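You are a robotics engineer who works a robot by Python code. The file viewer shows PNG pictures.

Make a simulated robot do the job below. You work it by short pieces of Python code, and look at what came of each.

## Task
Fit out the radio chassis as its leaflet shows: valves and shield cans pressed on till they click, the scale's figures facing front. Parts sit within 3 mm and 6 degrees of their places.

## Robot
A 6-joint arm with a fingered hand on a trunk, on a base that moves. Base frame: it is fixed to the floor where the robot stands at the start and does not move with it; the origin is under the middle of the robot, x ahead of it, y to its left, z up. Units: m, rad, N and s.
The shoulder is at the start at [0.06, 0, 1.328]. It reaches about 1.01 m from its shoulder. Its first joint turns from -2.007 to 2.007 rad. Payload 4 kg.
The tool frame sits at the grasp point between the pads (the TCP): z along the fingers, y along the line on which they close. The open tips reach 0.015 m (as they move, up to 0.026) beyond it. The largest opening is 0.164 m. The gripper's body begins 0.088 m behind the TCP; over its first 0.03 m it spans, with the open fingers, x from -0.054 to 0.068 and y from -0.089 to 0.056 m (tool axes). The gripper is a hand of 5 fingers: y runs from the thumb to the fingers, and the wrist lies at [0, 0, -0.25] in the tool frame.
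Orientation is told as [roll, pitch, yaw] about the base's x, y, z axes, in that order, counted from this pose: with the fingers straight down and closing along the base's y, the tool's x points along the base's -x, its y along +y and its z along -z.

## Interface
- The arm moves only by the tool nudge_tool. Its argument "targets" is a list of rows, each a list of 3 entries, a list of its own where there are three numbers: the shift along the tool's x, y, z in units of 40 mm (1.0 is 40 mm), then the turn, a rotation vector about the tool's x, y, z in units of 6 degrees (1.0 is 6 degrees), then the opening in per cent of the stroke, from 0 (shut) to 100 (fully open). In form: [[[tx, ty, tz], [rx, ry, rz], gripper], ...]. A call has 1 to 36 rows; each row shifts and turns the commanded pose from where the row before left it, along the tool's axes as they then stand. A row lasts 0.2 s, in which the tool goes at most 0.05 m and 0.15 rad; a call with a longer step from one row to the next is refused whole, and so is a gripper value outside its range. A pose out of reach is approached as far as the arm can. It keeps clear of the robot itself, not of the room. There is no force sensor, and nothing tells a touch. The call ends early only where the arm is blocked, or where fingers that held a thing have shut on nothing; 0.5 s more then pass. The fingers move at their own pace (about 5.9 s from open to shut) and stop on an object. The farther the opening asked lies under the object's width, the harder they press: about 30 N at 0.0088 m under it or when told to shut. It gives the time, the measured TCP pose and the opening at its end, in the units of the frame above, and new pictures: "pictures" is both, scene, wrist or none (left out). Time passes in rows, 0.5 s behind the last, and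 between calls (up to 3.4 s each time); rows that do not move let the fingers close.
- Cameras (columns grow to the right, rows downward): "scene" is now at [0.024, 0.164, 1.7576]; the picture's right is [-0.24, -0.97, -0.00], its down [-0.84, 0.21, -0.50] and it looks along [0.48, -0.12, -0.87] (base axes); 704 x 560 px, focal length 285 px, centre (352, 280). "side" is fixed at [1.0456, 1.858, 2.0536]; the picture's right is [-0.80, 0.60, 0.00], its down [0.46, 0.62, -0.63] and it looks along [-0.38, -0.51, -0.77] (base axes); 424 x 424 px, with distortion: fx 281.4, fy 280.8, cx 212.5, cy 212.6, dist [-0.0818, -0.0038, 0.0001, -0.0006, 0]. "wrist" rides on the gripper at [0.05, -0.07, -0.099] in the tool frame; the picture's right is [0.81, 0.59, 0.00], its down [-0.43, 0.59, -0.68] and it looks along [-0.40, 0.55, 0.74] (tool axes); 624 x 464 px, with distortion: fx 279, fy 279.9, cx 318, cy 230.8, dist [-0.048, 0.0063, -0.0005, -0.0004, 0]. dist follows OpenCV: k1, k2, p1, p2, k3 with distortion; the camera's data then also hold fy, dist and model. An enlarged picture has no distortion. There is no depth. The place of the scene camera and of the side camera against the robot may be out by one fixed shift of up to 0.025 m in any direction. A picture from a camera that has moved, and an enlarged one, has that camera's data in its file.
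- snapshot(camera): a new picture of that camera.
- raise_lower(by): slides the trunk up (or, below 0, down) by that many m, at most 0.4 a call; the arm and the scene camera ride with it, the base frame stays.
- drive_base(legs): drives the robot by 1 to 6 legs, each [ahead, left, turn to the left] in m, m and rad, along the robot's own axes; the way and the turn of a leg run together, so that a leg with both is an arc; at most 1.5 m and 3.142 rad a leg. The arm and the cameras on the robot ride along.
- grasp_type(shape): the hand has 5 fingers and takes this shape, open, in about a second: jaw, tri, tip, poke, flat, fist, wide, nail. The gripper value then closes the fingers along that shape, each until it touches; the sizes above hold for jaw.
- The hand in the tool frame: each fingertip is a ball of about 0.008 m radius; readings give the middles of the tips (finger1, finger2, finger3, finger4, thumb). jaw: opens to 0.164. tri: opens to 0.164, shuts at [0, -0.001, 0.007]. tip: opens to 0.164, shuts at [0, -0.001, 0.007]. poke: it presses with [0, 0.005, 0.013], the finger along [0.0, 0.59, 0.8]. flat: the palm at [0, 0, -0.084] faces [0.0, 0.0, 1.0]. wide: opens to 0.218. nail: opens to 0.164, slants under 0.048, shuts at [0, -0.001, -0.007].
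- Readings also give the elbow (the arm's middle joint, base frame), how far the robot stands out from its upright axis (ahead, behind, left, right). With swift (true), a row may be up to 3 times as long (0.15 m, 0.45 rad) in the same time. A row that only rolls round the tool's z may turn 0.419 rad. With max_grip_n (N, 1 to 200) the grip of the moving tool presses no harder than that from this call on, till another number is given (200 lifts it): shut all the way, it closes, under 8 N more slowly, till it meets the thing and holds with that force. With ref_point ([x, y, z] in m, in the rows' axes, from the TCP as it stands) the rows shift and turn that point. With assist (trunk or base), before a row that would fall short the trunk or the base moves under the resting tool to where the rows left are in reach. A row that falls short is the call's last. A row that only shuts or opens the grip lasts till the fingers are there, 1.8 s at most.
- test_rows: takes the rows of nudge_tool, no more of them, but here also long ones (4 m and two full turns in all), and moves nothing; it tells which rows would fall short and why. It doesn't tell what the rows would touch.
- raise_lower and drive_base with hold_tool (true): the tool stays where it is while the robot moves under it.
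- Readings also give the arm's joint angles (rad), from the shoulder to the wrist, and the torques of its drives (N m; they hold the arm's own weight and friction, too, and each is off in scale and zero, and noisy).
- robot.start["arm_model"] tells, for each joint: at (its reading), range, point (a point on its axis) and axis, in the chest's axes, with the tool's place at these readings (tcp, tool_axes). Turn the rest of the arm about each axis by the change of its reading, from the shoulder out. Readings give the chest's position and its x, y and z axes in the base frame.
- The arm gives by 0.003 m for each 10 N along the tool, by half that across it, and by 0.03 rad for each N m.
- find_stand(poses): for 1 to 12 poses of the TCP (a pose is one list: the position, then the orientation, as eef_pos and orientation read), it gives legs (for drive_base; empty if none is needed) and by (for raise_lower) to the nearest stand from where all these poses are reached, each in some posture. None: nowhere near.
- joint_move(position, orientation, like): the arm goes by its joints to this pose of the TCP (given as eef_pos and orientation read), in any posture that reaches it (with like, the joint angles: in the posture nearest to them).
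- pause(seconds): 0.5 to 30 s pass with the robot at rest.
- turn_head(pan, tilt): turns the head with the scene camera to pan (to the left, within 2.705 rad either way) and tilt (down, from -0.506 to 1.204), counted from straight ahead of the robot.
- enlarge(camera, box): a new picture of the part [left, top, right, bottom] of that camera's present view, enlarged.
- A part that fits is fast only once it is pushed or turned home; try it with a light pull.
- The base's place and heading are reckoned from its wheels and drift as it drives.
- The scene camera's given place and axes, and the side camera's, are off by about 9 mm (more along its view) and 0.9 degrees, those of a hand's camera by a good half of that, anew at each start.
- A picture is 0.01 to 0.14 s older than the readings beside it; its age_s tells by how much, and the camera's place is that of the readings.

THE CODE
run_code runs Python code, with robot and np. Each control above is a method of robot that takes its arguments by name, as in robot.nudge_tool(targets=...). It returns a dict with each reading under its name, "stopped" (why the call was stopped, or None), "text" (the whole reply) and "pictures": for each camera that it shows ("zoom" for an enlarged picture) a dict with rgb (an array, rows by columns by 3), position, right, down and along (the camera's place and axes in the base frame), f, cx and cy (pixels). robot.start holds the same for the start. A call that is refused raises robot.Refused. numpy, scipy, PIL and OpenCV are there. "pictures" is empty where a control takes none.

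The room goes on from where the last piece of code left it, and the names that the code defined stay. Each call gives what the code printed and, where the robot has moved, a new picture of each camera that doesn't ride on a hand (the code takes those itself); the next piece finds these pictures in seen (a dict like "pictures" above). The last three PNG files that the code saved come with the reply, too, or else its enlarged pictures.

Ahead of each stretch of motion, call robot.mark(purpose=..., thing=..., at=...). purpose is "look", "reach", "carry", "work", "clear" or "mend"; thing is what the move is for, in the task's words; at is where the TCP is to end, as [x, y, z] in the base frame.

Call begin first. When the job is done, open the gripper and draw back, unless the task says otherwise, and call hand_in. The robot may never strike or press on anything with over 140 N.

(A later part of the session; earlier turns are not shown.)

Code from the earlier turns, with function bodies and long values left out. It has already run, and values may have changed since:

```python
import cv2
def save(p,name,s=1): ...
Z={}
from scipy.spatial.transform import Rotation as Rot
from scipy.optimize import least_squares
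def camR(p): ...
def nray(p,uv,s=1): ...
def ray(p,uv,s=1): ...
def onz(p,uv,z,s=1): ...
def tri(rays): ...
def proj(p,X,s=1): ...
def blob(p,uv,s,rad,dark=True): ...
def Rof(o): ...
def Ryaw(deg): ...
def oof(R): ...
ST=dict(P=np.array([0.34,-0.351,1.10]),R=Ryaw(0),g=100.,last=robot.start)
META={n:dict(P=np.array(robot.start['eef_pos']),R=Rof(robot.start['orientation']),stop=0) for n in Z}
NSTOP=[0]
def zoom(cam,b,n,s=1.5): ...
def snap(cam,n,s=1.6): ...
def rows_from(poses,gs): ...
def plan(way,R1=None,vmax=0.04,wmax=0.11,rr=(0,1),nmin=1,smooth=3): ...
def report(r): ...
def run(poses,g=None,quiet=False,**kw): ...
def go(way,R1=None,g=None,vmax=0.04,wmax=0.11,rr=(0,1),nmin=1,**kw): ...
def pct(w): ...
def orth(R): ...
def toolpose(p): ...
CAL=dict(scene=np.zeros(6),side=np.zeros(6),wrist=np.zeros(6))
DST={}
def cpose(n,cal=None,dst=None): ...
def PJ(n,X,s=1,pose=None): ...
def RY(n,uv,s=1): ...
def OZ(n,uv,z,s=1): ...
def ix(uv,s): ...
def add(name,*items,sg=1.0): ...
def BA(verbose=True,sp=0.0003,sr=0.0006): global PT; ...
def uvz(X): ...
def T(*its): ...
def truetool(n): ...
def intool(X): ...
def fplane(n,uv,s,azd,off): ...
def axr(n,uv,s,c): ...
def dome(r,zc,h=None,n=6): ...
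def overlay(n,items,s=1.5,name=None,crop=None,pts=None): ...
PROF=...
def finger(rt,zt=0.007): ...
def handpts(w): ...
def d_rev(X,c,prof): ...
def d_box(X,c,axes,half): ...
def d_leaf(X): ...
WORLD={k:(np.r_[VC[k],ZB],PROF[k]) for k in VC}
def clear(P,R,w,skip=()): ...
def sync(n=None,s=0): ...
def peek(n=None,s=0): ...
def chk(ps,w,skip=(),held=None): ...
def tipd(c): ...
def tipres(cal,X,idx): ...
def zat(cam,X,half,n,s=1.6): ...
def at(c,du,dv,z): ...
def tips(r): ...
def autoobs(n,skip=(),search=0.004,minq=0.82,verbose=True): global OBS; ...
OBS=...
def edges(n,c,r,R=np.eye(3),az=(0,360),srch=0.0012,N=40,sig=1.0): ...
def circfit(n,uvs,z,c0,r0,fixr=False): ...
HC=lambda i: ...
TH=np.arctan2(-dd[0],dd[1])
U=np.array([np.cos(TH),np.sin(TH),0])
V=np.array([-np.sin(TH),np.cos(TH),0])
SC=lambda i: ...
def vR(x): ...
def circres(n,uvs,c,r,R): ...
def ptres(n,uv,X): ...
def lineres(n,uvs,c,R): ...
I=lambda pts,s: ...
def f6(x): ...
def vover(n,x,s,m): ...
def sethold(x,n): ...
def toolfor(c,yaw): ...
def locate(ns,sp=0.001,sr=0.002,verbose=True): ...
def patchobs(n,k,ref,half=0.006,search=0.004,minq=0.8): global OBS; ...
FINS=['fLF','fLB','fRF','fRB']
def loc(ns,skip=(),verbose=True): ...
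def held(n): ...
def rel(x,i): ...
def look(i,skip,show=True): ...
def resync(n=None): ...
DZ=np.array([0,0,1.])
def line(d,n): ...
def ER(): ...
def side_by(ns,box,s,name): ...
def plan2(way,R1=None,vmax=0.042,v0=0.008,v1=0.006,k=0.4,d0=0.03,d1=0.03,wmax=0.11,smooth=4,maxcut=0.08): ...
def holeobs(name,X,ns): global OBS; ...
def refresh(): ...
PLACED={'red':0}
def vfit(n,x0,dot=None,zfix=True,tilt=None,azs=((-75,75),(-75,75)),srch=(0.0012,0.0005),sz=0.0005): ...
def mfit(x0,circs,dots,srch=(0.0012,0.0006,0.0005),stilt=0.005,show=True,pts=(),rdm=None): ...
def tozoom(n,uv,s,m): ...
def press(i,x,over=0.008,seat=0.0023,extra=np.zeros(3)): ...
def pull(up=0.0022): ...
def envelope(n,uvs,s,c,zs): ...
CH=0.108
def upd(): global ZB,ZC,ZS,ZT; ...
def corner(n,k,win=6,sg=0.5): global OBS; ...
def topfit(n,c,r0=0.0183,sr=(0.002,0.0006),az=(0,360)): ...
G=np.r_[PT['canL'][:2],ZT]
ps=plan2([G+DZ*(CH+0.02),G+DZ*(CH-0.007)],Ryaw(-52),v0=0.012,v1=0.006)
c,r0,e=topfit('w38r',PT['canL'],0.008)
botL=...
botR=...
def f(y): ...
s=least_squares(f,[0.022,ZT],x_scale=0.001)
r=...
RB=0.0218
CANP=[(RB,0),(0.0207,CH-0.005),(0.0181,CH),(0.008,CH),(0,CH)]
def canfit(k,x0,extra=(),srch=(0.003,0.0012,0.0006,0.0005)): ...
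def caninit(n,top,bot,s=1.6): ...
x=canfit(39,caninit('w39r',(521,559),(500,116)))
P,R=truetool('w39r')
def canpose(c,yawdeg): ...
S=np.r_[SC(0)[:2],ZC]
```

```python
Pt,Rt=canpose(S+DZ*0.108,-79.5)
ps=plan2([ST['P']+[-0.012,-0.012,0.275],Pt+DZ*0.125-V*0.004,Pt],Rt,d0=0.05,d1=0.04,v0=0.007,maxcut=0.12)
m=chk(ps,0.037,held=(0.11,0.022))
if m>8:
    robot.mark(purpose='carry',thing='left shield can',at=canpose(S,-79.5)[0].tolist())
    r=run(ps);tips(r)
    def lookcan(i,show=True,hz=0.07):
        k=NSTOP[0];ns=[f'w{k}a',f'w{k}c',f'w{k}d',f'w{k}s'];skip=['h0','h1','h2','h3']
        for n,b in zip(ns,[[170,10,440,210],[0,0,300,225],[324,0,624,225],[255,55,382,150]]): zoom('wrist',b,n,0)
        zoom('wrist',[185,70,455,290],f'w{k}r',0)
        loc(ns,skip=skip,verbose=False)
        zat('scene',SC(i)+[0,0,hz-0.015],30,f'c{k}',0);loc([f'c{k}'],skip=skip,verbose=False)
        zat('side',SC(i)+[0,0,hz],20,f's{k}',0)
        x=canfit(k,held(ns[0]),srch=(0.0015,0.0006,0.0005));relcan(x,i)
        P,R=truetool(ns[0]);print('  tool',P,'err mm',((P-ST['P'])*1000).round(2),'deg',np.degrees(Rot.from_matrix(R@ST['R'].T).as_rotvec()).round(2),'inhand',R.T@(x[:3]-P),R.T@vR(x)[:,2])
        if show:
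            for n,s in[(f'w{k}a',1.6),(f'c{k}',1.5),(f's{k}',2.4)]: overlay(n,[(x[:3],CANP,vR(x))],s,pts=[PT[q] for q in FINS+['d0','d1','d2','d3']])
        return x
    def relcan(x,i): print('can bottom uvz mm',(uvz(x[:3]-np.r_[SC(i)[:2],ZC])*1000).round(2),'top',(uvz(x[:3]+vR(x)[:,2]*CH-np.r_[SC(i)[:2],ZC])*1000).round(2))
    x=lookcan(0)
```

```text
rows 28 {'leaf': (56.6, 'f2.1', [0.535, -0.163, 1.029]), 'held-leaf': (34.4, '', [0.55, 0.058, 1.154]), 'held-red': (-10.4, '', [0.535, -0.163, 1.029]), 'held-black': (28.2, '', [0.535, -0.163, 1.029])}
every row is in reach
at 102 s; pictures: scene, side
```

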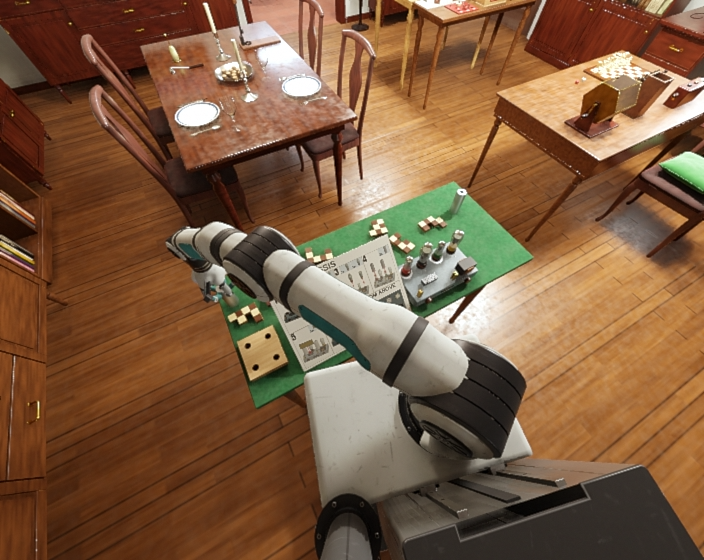

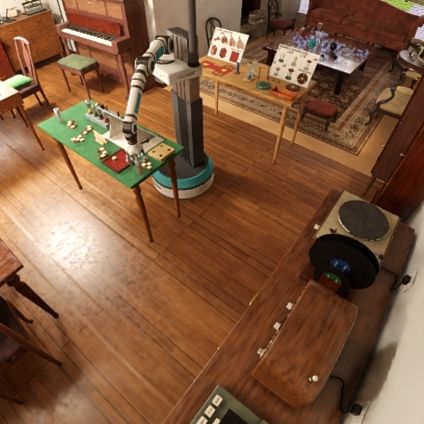

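```python
def relcan(x,i): print('can bottom uvz mm',(uvz(x[:3]-np.r_[SC(i)[:2],ZC])*1000).round(2),'top',(uvz(x[:3]+vR(x)[:,2]*CH-np.r_[SC(i)[:2],ZC])*1000).round(2))
def lookcan(i,show=True,hz=0.07):
    k=NSTOP[0];ns=[f'w{k}a',f'w{k}c',f'w{k}d',f'w{k}s'];skip=['h0','h1','h2','h3']
    for n,b in zip(ns,[[170,10,440,210],[0,0,300,225],[324,0,624,225],[255,55,382,150]]): zoom('wrist',b,n,0)
    zoom('wrist',[185,70,455,290],f'w{k}r',0)
    loc(ns,skip=skip,verbose=False)
    zat('scene',SC(i)+[0,0,hz-0.015],30,f'c{k}',0);loc([f'c{k}'],skip=skip,verbose=False)
    zat('side',SC(i)+[0,0,hz],20,f's{k}',0)
    x=canfit(k,held(ns[0]),srch=(0.0015,0.0006,0.0005));relcan(x,i)
    P,R=truetool(ns[0]);print('  tool',P,'err mm',((P-ST['P'])*1000).round(2),'deg',np.degrees(Rot.from_matrix(R@ST['R'].T).as_rotvec()).round(2),'inhand',R.T@(x[:3]-P),R.T@vR(x)[:,2])
    if show:
        for n,s in[(f'w{k}a',1.6),(f'c{k}',1.5),(f's{k}',2.4)]: overlay(n,[(x[:3],CANP,vR(x))],s,pts=[PT[q] for q in FINS+['d0','d1','d2','d3']])
    return x
print([(uvz(p-Pt)*1000).round(0).tolist() for p,_ in ps[-7:]])
if chk(ps,0.037,skip=['red'],held=(0.11,0.022))>8:
    robot.mark(purpose='carry',thing='left shield can',at=canpose(S,-79.5)[0].tolist())
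    r=run(ps);tips(r);x=lookcan(0)
```

```text
[[14.0, 38.0, 115.0], [3.0, 6.0, 92.0], [0.0, -2.0, 58.0], [0.0, -1.0, 34.0], [0.0, -1.0, 18.0], [0.0, -0.0, 7.0], [0.0, 0.0, 0.0]]
rows 28 {'leaf': (56.6, 'f2.1', [0.535, -0.163, 1.029]), 'held-leaf': (34.4, '', [0.55, 0.058, 1.154]), 'held-black': (28.2, '', [0.535, -0.163, 1.029])}
every row is in reach
t 108.5 stopped None pos [0.5388, -0.1645, 1.0296] cmd [ 0.5352 -0.1629  1.0292] ori(deg) [  1.49   0.17 -79.53] cmd [  1.57  -0.05 -79.5 ] w 0.0374
  tq [0.18, -18.86, -0.11, -5.96, 0.0, -0.02, 0.05] q [0.34, 0.623, 0.0, 1.918, 0.024, 0.579, -0.546] chest [0.0012, -0.0001, 1.3277]
  tips r [27.2 27.3 25.7 24.5 24.4] z [5.7 5.4 6.1 6.3 5.9]
('wrist', 40) 11 [ 0.0003 -0.      0.0001 -0.0001  0.0006  0.0003] res 0.14 0.49
('scene', 40) 4 [ 0.      0.     -0.0001 -0.      0.0001 -0.0002] res 0.12 0.31
mfit [ 0.5413 -0.1637  0.9301] [  0.29   0.   167.98] [(30, 0.01, 0.02), (30, -0.01, 0.01), (27, -0.01, 0.04)]
can bottom uvz mm [  2.32  -2.35 107.71] top [  2.18  -2.89 215.71]
  tool [ 0.5382 -0.165   1.0288] err mm [ 2.92 -2.09 -0.41] deg [0.12 0.19 0.05] inhand [0.0005 0.0009 0.0988] [-0.0032  0.0237 -0.9997]
at 109 s; pictures: scene, side, w40a_o.png, c40_o.png, s40_o.png
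```

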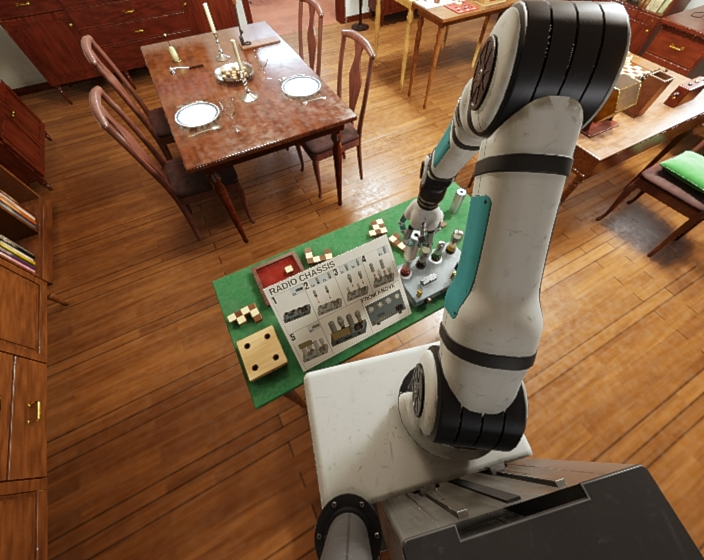

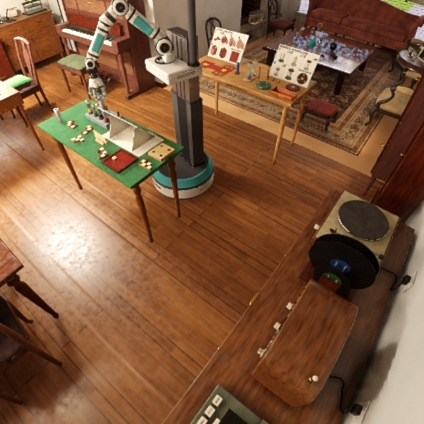

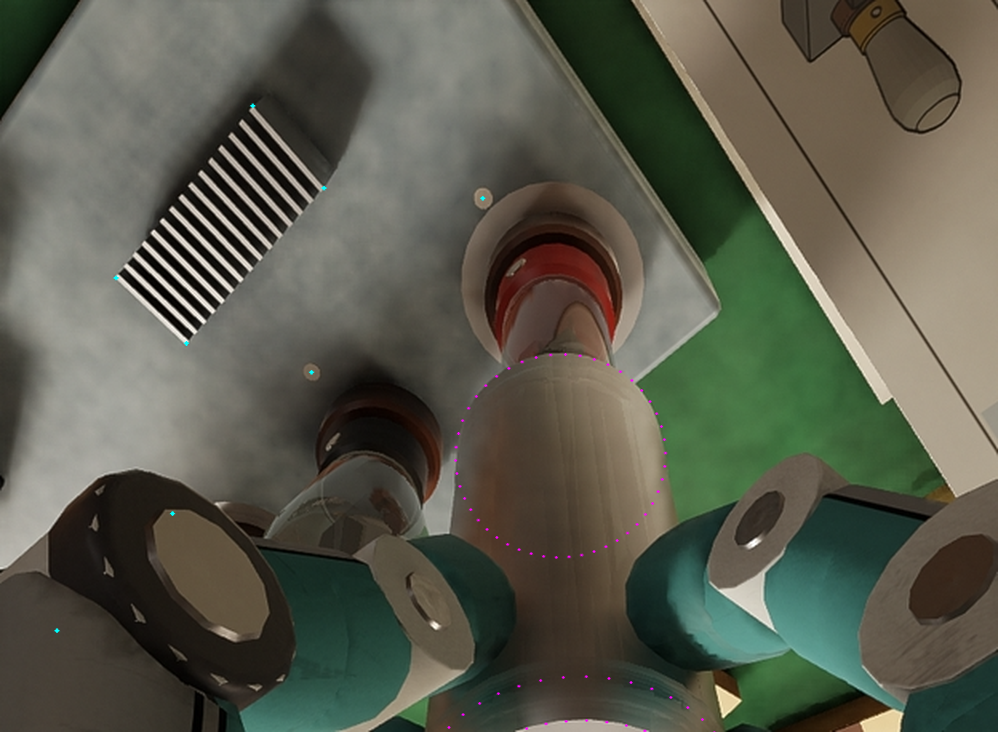

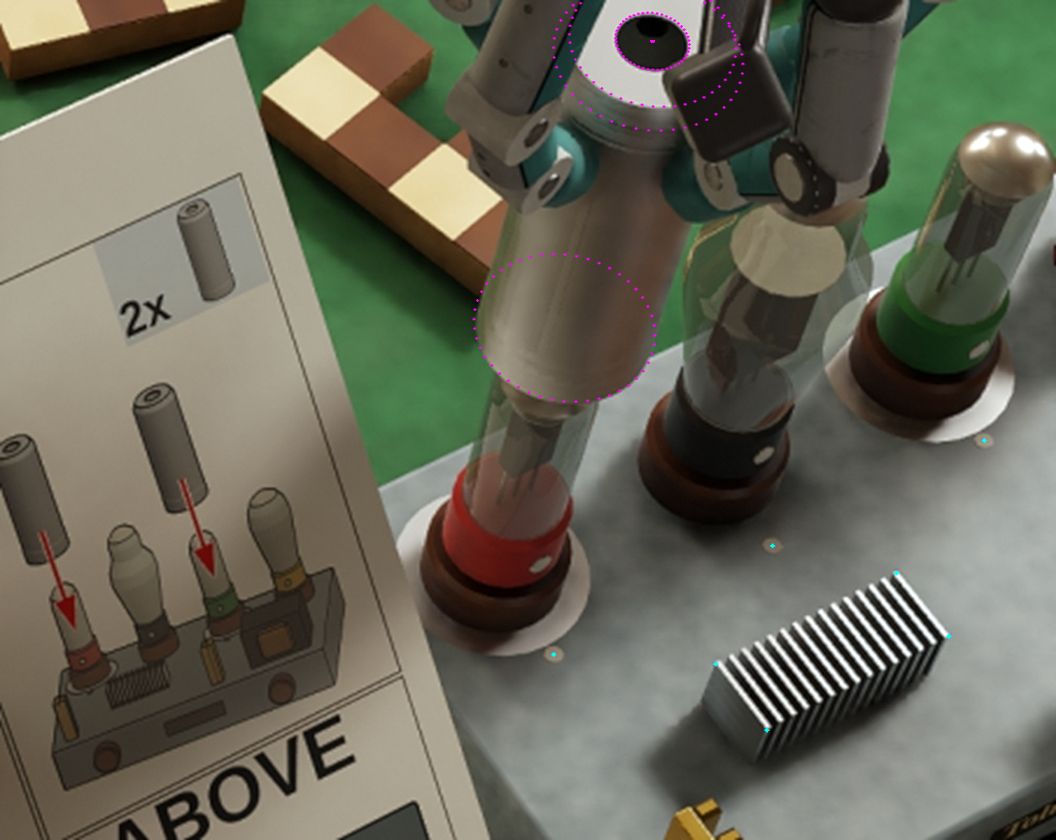

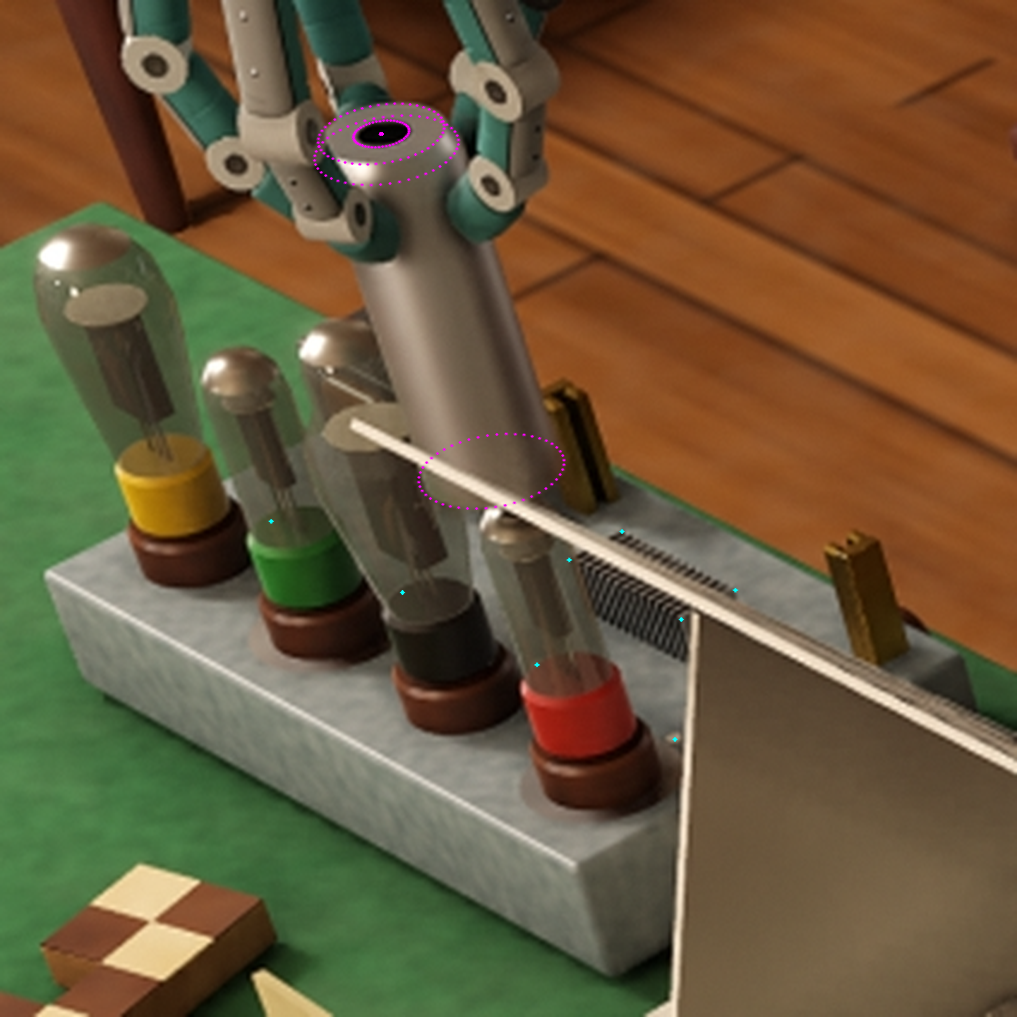

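```python
sethold(x,'w40a')
Pt,Rt=canpose(S+DZ*0.021+U*0.0008,-79.5)
ps=plan2([Pt+DZ*0.072,Pt],Rt,v0=0.008,v1=0.006,vmax=0.016,d0=0,d1=0.05)
if chk(ps,0.037,skip=['red'])>4:
    r=run(ps);tips(r);x=lookcan(0,hz=0.045)
```

```text
rows 7 {'leaf': (17.3, 'f2.0', [0.536, -0.163, 0.942]), 'black': (14.2, 'f4.1', [0.536, -0.163, 0.942])}
every row is in reach
t 110.5 stopped None pos [0.5346, -0.1633, 0.9414] cmd [ 0.5361 -0.1626  0.9421] ori(deg) [  1.49   0.17 -79.53] cmd [  1.36  -0.18 -79.5 ] w 0.0366
  tq [0.34, -19.46, -0.14, -4.82, 0.02, -0.21, -0.02] q [0.337, 0.82, 0.0, 1.874, 0.033, 0.426, -0.552] chest [0.0013, -0.0001, 1.3277]
  tips r [27.2 27.3 26.2 24.  24.4] z [5.7 5.4 6.2 6.1 5.9]
('wrist', 41) 5 [-0.0002  0.0004 -0.0005 -0.0002 -0.0009  0.0002] res 0.17 0.7
('scene', 41) 4 [-0.      0.     -0.0001 -0.      0.0001 -0.0001] res 0.1 0.24
mfit [ 0.538  -0.1606  0.8412] [  0.2    0.02 168.01] [(30, 0.01, 0.02), (30, -0.02, 0.02), (29, -0.01, 0.03)]
can bottom uvz mm [-0.14  1.45 18.85] top [ -0.21   1.07 126.85]
  tool [ 0.5348 -0.1618  0.94  ] err mm [-1.32  0.75 -2.1 ] deg [0.21 0.07 0.08] inhand [0.0005 0.0011 0.0988] [-0.0029  0.0228 -0.9997]
at 111 s; pictures: scene, side, w41a_o.png, c41_o.png, s41_o.png
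```

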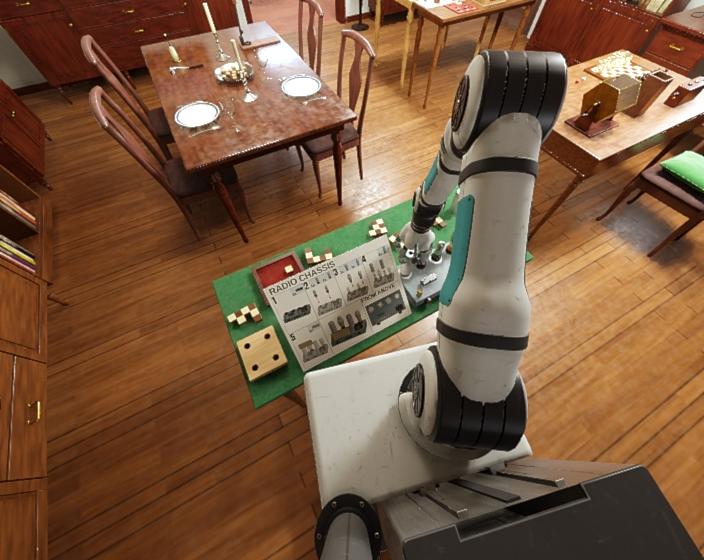

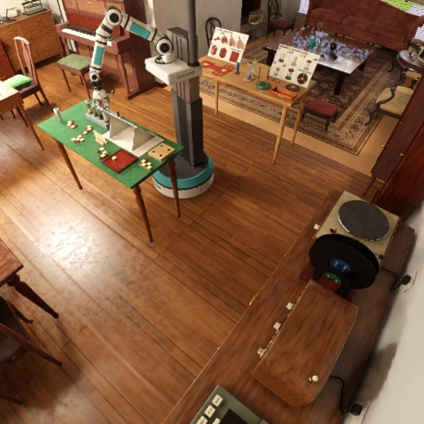

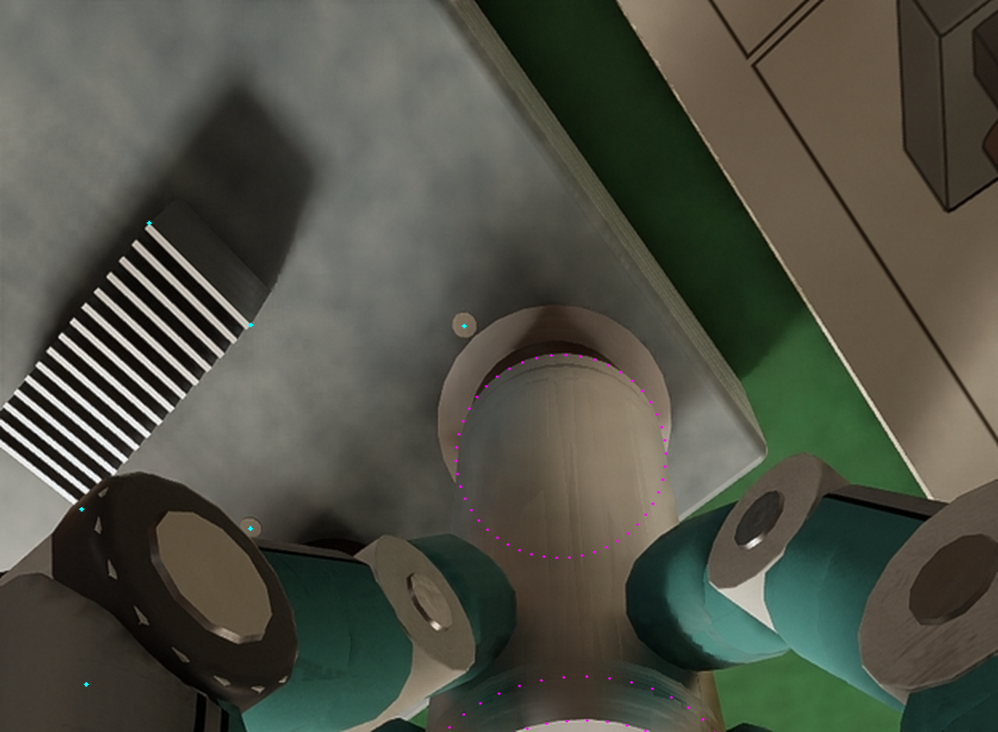

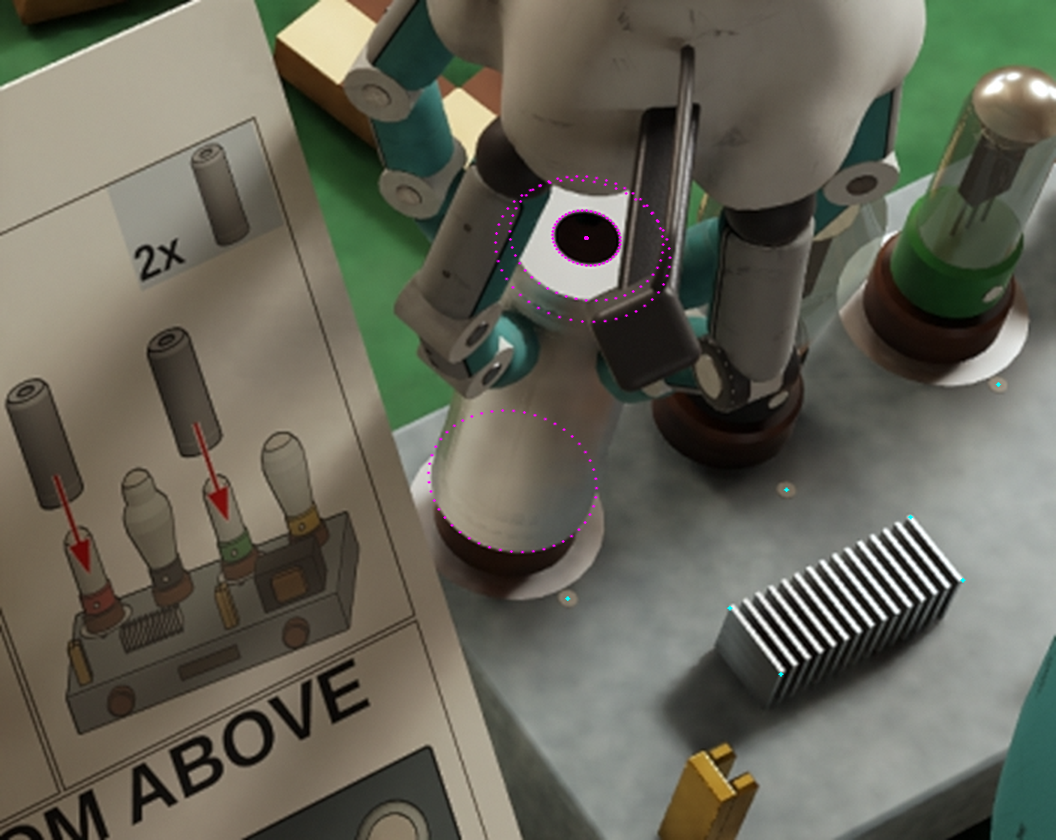

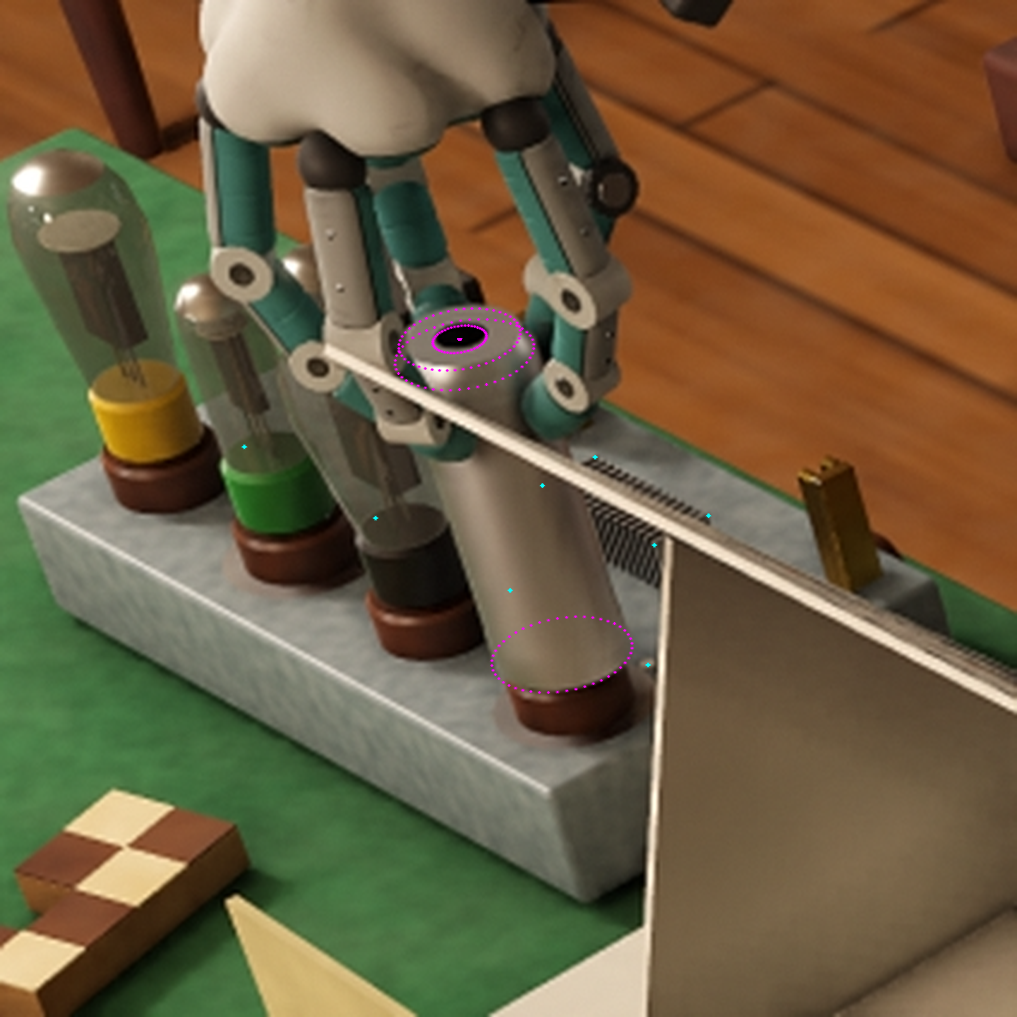

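```python
def presscan(i,x,over=0.008,seat=0.0,extra=np.zeros(3)):
    resync();d=(SC(i)-x[:3])*[1,1,0]+extra;h=x[2]-ZC-seat;P=ST['P']+d;R=ST['R'];e=ER()
    n=max(2,int(np.ceil((h-0.002)/0.0045)))
    ps=[(P-DZ*0.002,R)]+[(P-DZ*(0.002+(h-0.002)*(j+1)/n),R) for j in range(n)]+[(P-DZ*(h+over*t)-e*0.12*over*t,R) for t in(0.4,0.75,1)]
    ST['seat']=P-DZ*h
    return run(ps)
sethold(x,'w41a')
robot.mark(purpose='work',thing='left shield can',at=canpose(S,-79.5)[0].tolist())
r=presscan(0,x,extra=V*0.0002);tips(r);x=lookcan(0,hz=0.045)
```

```text
t 112.6 stopped None pos [0.5347, -0.164, 0.9218] cmd [ 0.5343 -0.1627  0.9132] ori(deg) [  1.66  -0.06 -79.35] cmd [  1.33   0.04 -79.42] w 0.0367
  tq [-0.3, -12.45, 0.11, -0.99, 0.16, 0.21, -0.05] q [0.339, 0.871, 0.0, 1.85, 0.031, 0.394, -0.552] chest [0.0, 0.001, 1.3276]
  tips r [27.2 27.3 26.3 24.  24.4] z [5.7 5.4 5.6 6.1 5.9]
('wrist', 42) 5 [ 0.0007 -0.0006 -0.0005  0.0004  0.      0.0002] res 0.17 0.42
('scene', 42) 4 [-0.      0.     -0.0001 -0.      0.0001 -0.0001] res 0.11 0.32
mfit [ 0.539  -0.1621  0.823 ] [  0.11   0.05 168.01] [(30, 0.01, 0.02), (30, -0.02, 0.02), (28, -0.01, 0.05)]
can bottom uvz mm [ 0.47 -0.24  0.57] top [  0.51  -0.46 108.57]
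  tool [ 0.5355 -0.1631  0.9209] err mm [ 1.2  -0.37  7.74] deg [-0.04 -0.31 -0.  ] inhand [0.0004 0.0008 0.098 ] [-0.003   0.029  -0.9996]
at 113 s; pictures: scene, side, w42a_o.png, c42_o.png, s42_o.png
```

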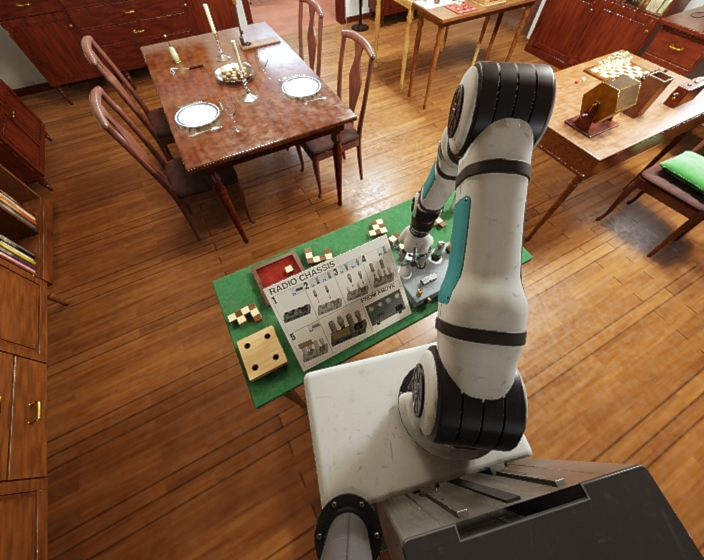

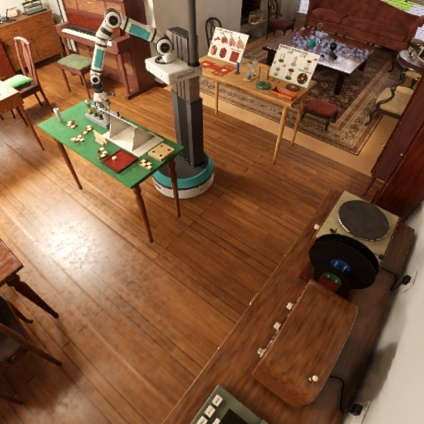

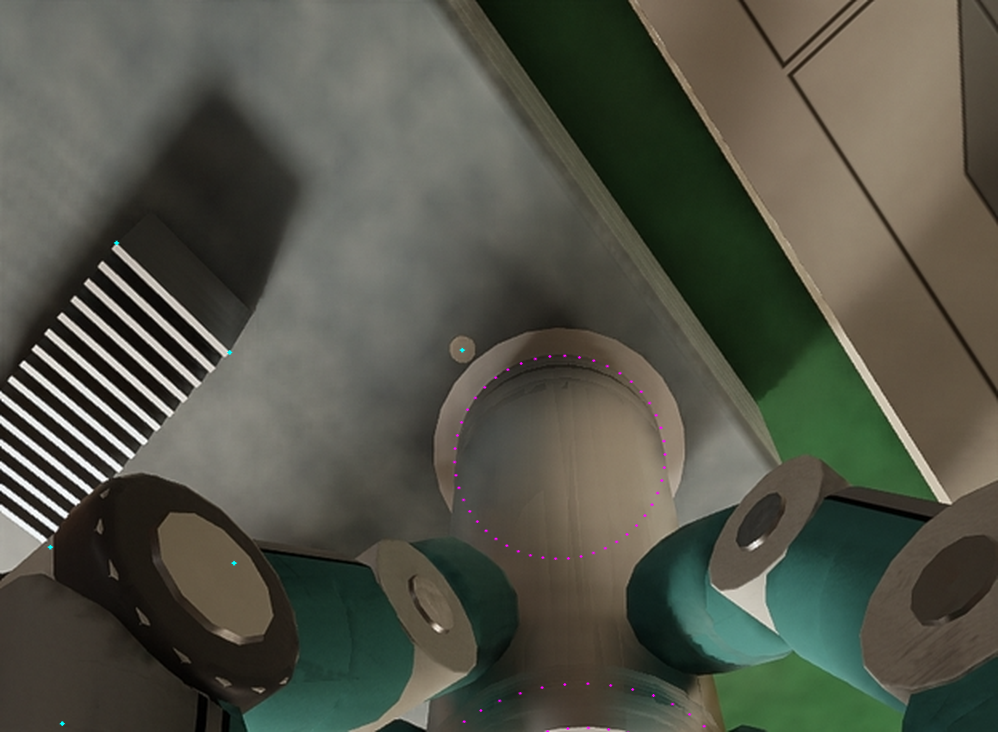

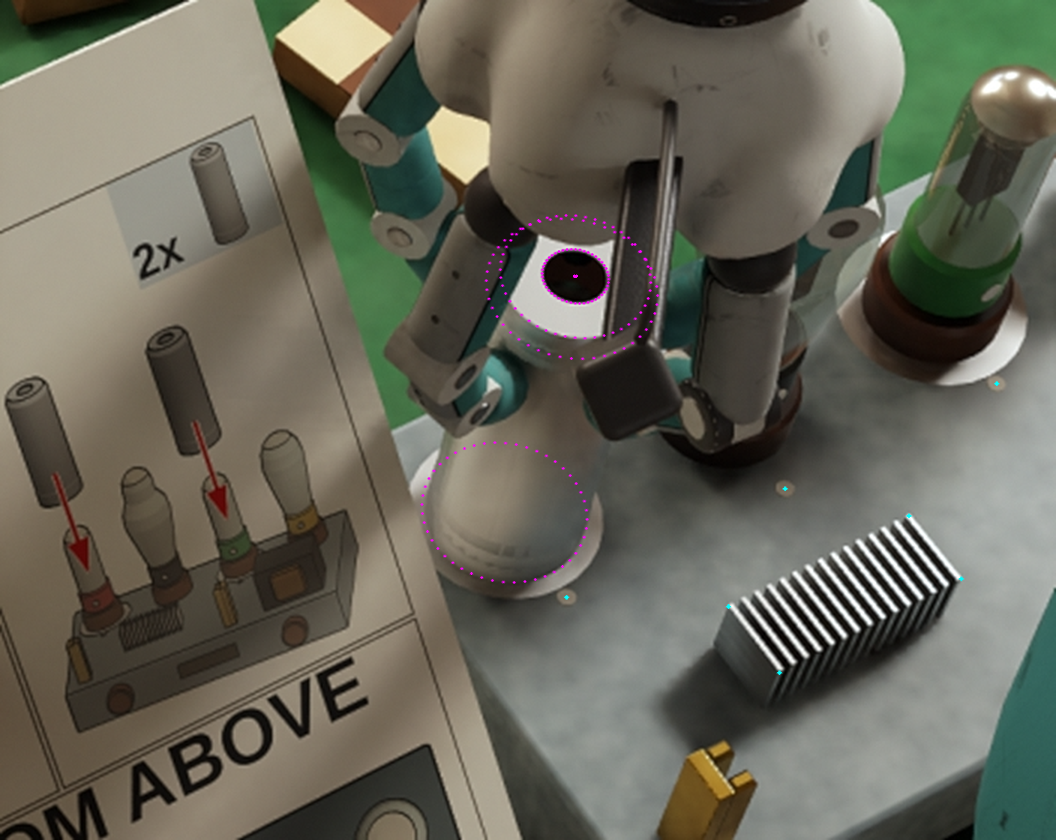

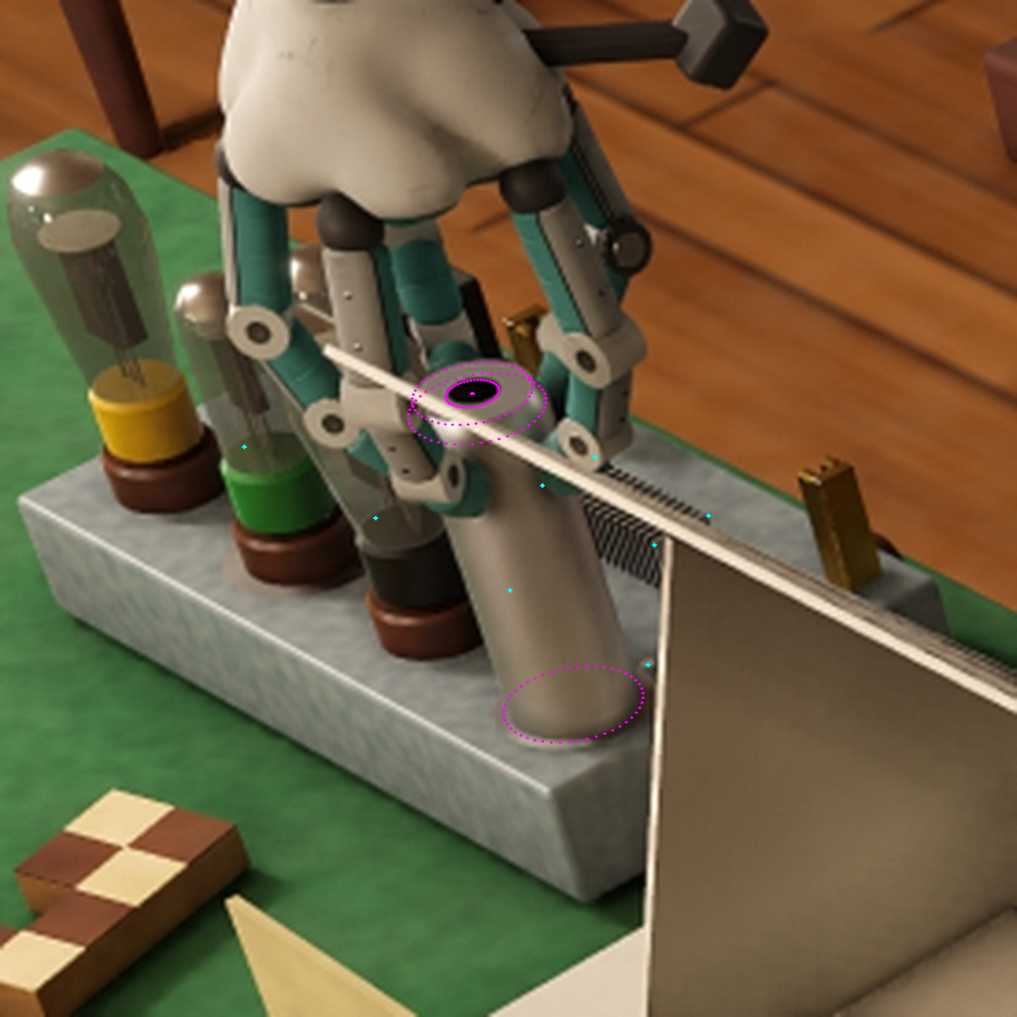

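```python
r=pull(0.0026);tips(r);x=lookcan(0,show=False,hz=0.045);k=NSTOP[0]
side_by([f'w{k-1}s',f'w{k}s'],(130,80,510,440),1.35,'cmp_w.png')
zoom('side',[25,60,225,260],'sroom',2.4)
```

```text
t 113.4 stopped None pos [0.5344, -0.1646, 0.9237] cmd [ 0.5352 -0.163   0.9238] ori(deg) [  1.32   0.11 -79.41] cmd [  1.33   0.04 -79.42] w 0.0368
  tq [-0.08, -23.22, -0.28, -4.52, 0.12, 0.89, 0.0] q [0.339, 0.864, 0.0, 1.855, 0.033, 0.401, -0.553] chest [0.0032, 0.0007, 1.3272]
  tips r [27.2 27.3 26.3 23.5 24.4] z [5.7 5.4 5.6 5.7 5.9]
('wrist', 43) 5 [ 0.0004 -0.     -0.0003  0.     -0.0002  0.0001] res 0.17 0.49
('scene', 43) 4 [-0.      0.     -0.0001 -0.      0.0001 -0.0001] res 0.14 0.38
mfit [ 0.5391 -0.1622  0.8226] [  0.04   0.1  167.92] [(30, 0.01, 0.03), (30, -0.01, 0.01), (28, -0.01, 0.05)]
can bottom uvz mm [ 0.56 -0.37  0.17] top [  0.72  -0.49 108.17]
  tool [ 0.5357 -0.1631  0.9215] err mm [ 0.45 -0.07 -2.29] deg [-0.01  0.02 -0.09] inhand [0.0002 0.0013 0.099 ] [-0.0004  0.0243 -0.9997]
at 113 s; pictures: scene, side, cmp_w.png, sroom.png
```

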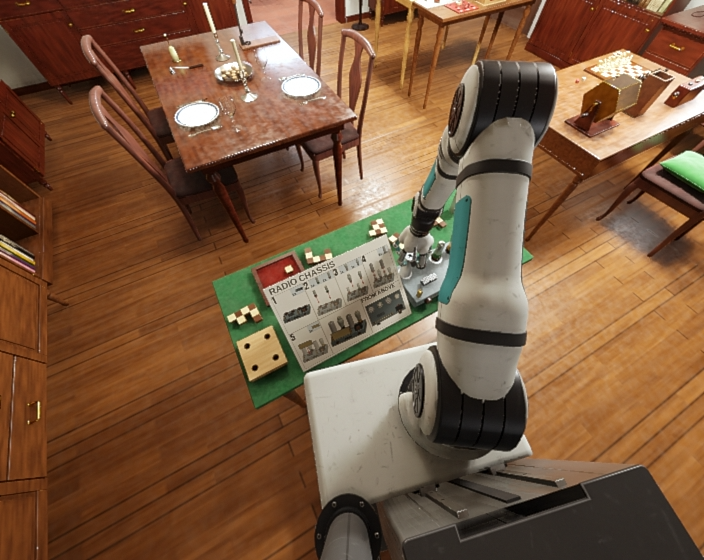

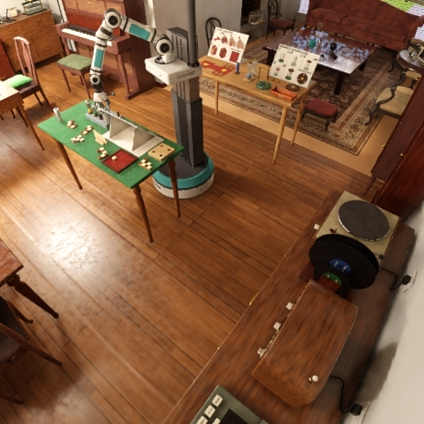

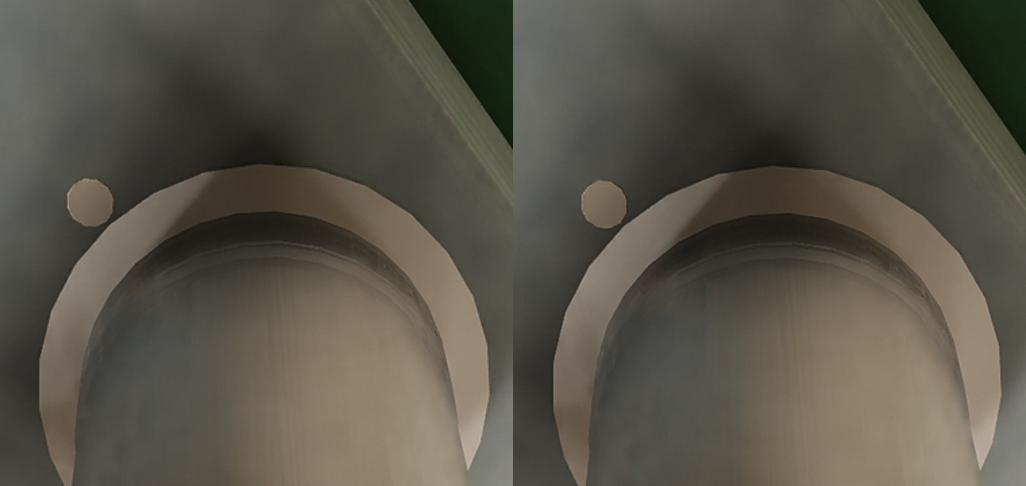

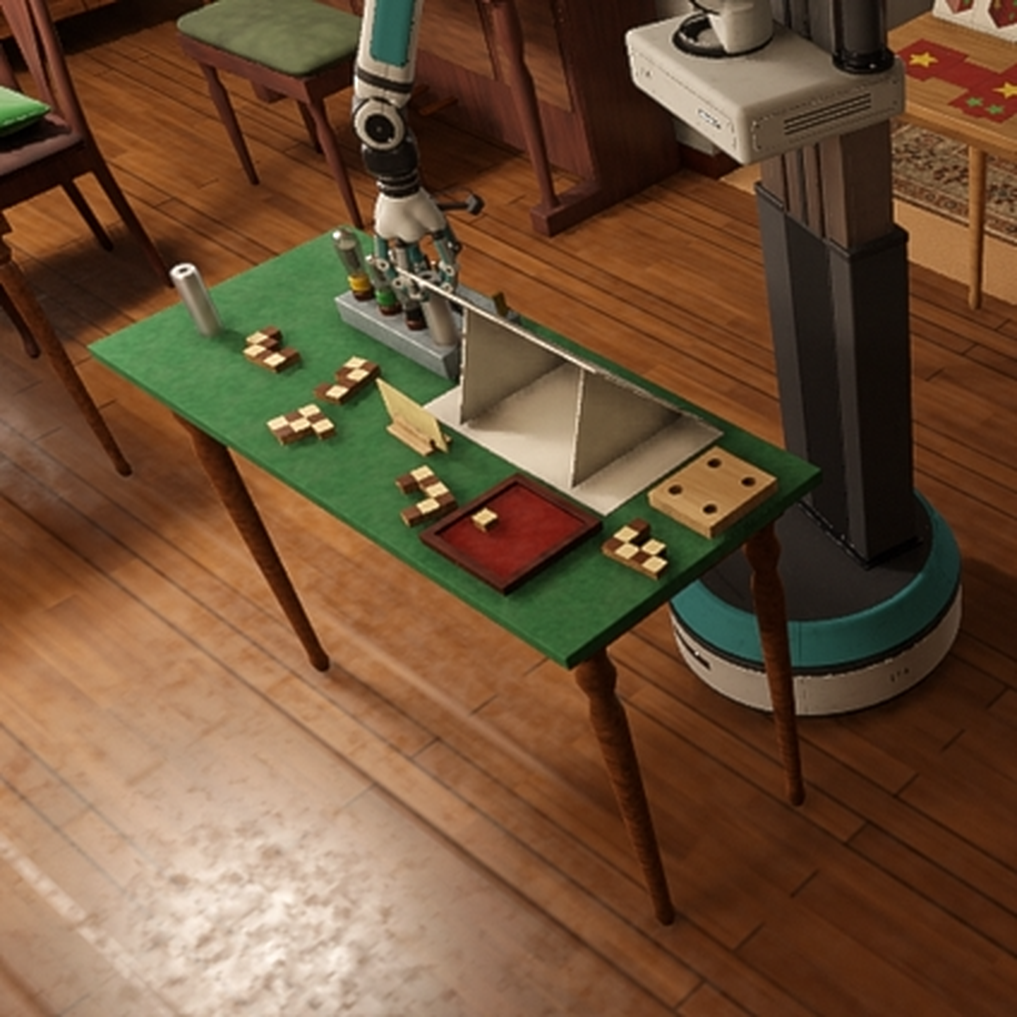

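```python
PLACED['canL']=0
def refresh():
    for k in('canL','canR'):
        if k in WORLD and k not in PLACED: WORLD[k]=(np.r_[PT[k][:2],ZT],CANP)
    for k,i in PLACED.items(): WORLD[k]=(SC(i)-[0,0,0.0005],PROF[k]) if k in PROF else (np.r_[SC(i)[:2],ZC],CANP)
refresh()
Z['c_start']=dict(robot.start['pictures']['scene']);Z['c_start']['cam']='scene';META['c_start']=dict(stop=0)
print('front right leg foot',OZ('c_start',(451,322),0),OZ('w0',(662,257),0,1.6))
print('table front corners',OZ('c_start',(533,257),ZT),OZ('c_start',(255,406),ZT))
print('piano foot',OZ('sroom',(550,235),0,2.4),'stool legs',OZ('sroom',(358,228),0,2.4),'other table leg',OZ('sroom',(975,308),0,2.4))
print('chest corner',T(('c_start',(305,373),1),('sroom',(742,115),2.4)))
```

```text
front right leg foot [ 0.5645 -0.622   0.    ] [0.2966 0.372  0.    ]
table front corners [ 0.5112 -0.7035  0.7776] [0.2127 0.4196 0.7776]
piano foot [-0.2694 -1.8589  0.    ] stool legs [ 0.1702 -2.2311  0.    ] other table leg [-1.042  -0.8034  0.    ]
chest corner (array([0.1646, 0.211 , 1.2122]), [0.0031, 0.0031])
at 113 s; pictures: none, as the robot has not moved
```

```python
ps=plan2([ST['P']+DZ*0.05,ST['P']+DZ*0.09+[0.03,-0.035,0]],Ryaw(-72),d0=0.045,d1=0.0,v0=0.008,v1=0.01)
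if chk(ps,0.049)>0.5:
    robot.mark(purpose='clear',thing='left shield can',at=ps[-1][0].tolist())
    r=run([(ST['P'],ST['R'])],pct(0.052));tips(r)
    print(clear(ST['P'],ST['R'],0.052))
```

```text
rows 7 {'leaf': (10.8, 'f1.2', [0.535, -0.163, 0.927]), 'red': (12.2, 'f2.2', [0.535, -0.163, 0.927]), 'black': (8.8, 'f4.1', [0.535, -0.163, 0.927]), 'canL': (0.9, 'f2.2', [0.535, -0.163, 0.927])}
every row is in reach
t 114.8 stopped None pos [0.5328, -0.1617, 0.9257] cmd [ 0.5352 -0.163   0.9238] ori(deg) [  1.43   0.11 -79.47] cmd [  1.33   0.04 -79.42] w 0.0539
  tq [0.15, -19.42, 0.12, -4.62, -0.01, -0.1, -0.03] q [0.339, 0.857, 0.0, 1.861, 0.035, 0.403, -0.553] chest [0.0018, -0.0007, 1.3273]
  tips r [35.  36.2 33.7 34.4 33.8] z [5.9 6.2 6.5 5.9 6. ]
{'leaf': (8.7, 'f1.2'), 'red': (12.3, 'f2.2'), 'black': (8.0, 'f4.1'), 'canL': (2.4, 'f2.2')}
at 115 s; pictures: scene, side
```

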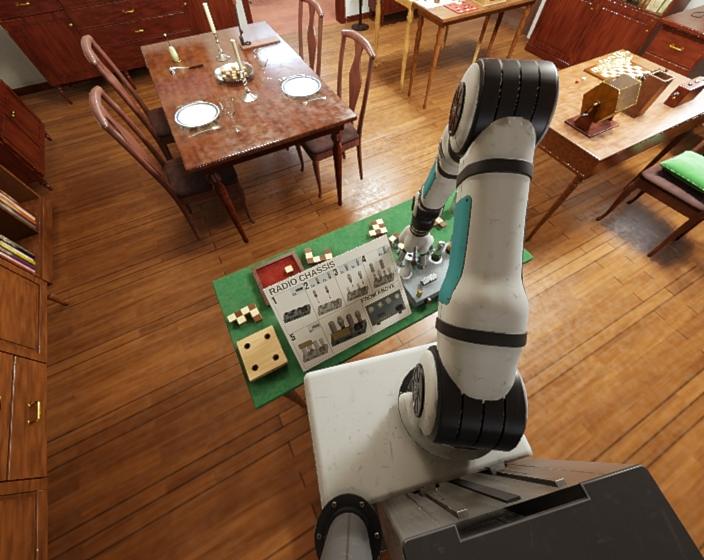

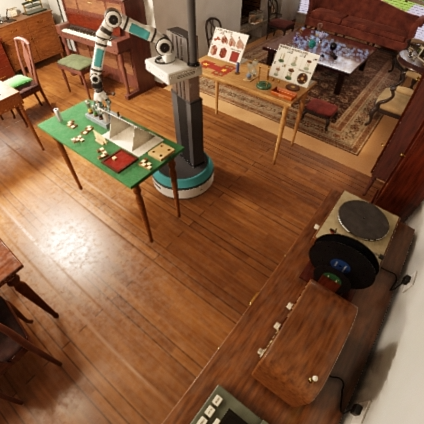

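```python
ps=plan2([ST['P']+DZ*0.092+U*0.002],v0=0.008,v1=0.01)
if chk(ps,0.052)>1.5:
    robot.mark(purpose='clear',thing='left shield can',at=ps[-1][0].tolist())
    r=run(ps)
    k=NSTOP[0]
    for n,b in zip('acd',[[170,10,440,210],[0,0,300,225],[324,0,624,225]]): zoom('wrist',b,f'w{k}{n}',0)
    loc([f'w{k}{n}' for n in 'acd'],skip=['h0','h1','h2','h3'],verbose=False)
    print([clear(ST['P']+np.array([0.08,-0.38,0])*t,ST['R'],0.052) for t in(0,0.1,0.2,0.5)])
    if not r['stopped'] and r['eef_pos'][2]>1.01:
        robot.mark(purpose='reach',thing='right shield can',at=[0.824,-0.494,0.878])
        rb=r;r=robot.drive_base(legs=[[0.08,-0.38,0.0]]);ST['last']=r;NSTOP[0]+=1;print(r['text'])
        snap('scene','cd0',0);zat('scene',np.r_[0.50,-0.27,0.84],48,'cd1',0);overlay('cd1',[WORLD['canL']],1.5,pts=[PT[q] for q in FINS+['d0','d1','d2','d3']])
        snap('wrist','wd0',1.6)
```

```text
rows 6 {'leaf': (10.3, 'f1.2', [0.535, -0.163, 0.927]), 'red': (13.7, 'f2.2', [0.535, -0.163, 0.927]), 'black': (8.4, 'f4.1', [0.535, -0.163, 0.927]), 'canL': (2.5, 'f2.2', [0.535, -0.163, 0.927])}
every row is in reach
t 116.5 stopped None pos [0.5372, -0.1605, 1.0178] cmd [ 0.5372 -0.1625  1.0158] ori(deg) [  1.43   0.   -79.47] cmd [  1.33   0.04 -79.42] w 0.0524
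  tq [-0.12, -18.34, -0.07, -6.12, -0.05, 0.06, 0.09] q [0.333, 0.644, 0.0, 1.922, 0.026, 0.553, -0.538] chest [0.0015, -0.0006, 1.3272]
('wrist', 45) 10 [-0.0002  0.     -0.0012  0.0003 -0.0005  0.0004] res 0.21 0.63
[{'leaf': (42.5, 'f2.1')}, {'leaf': (72.4, 'f2.1')}, {'leaf': (107.6, 'f2.1')}, {'leaf': (210.1, 'f1.1')}]
time: 119.0
eef_pos: [0.6147, -0.5378, 1.0185]
orientation: [0.023, -0.005, -1.393]
grip_width: 0.0524
shape: jaw
fingertips: [[0.0323, -0.0108, 0.0062], [0.0199, 0.0286, 0.0067], [-0.0203, 0.0269, 0.0065], [-0.0315, -0.0104, 0.0064], [0.0001, -0.0338, 0.006]]
joint angles: [0.332, 0.644, 0.0, 1.922, 0.019, 0.553, -0.531]
joint torques: [0.74, -18.03, -0.38, -6.24, -0.06, 0.04, 0.12]
elbow: [0.3682, -0.4573, 1.5852]
trunk travel left (down, up): [-0.856, 0.134]
robot x, y, heading: [0.0802, -0.3805, -0.008]
stands out: [0.607, 0.313, 0.308, 0.308]
chest position: [0.0815, -0.3758, 1.328]
chest axes: [[1.0, -0.0049, -0.0014], [0.0049, 1.0, -0.0011], [0.0014, 0.0011, 1.0]]
head pan, tilt: [-0.244, 1.049]
at 119 s; pictures: scene, side, cd1_o.png, wd0.png
```

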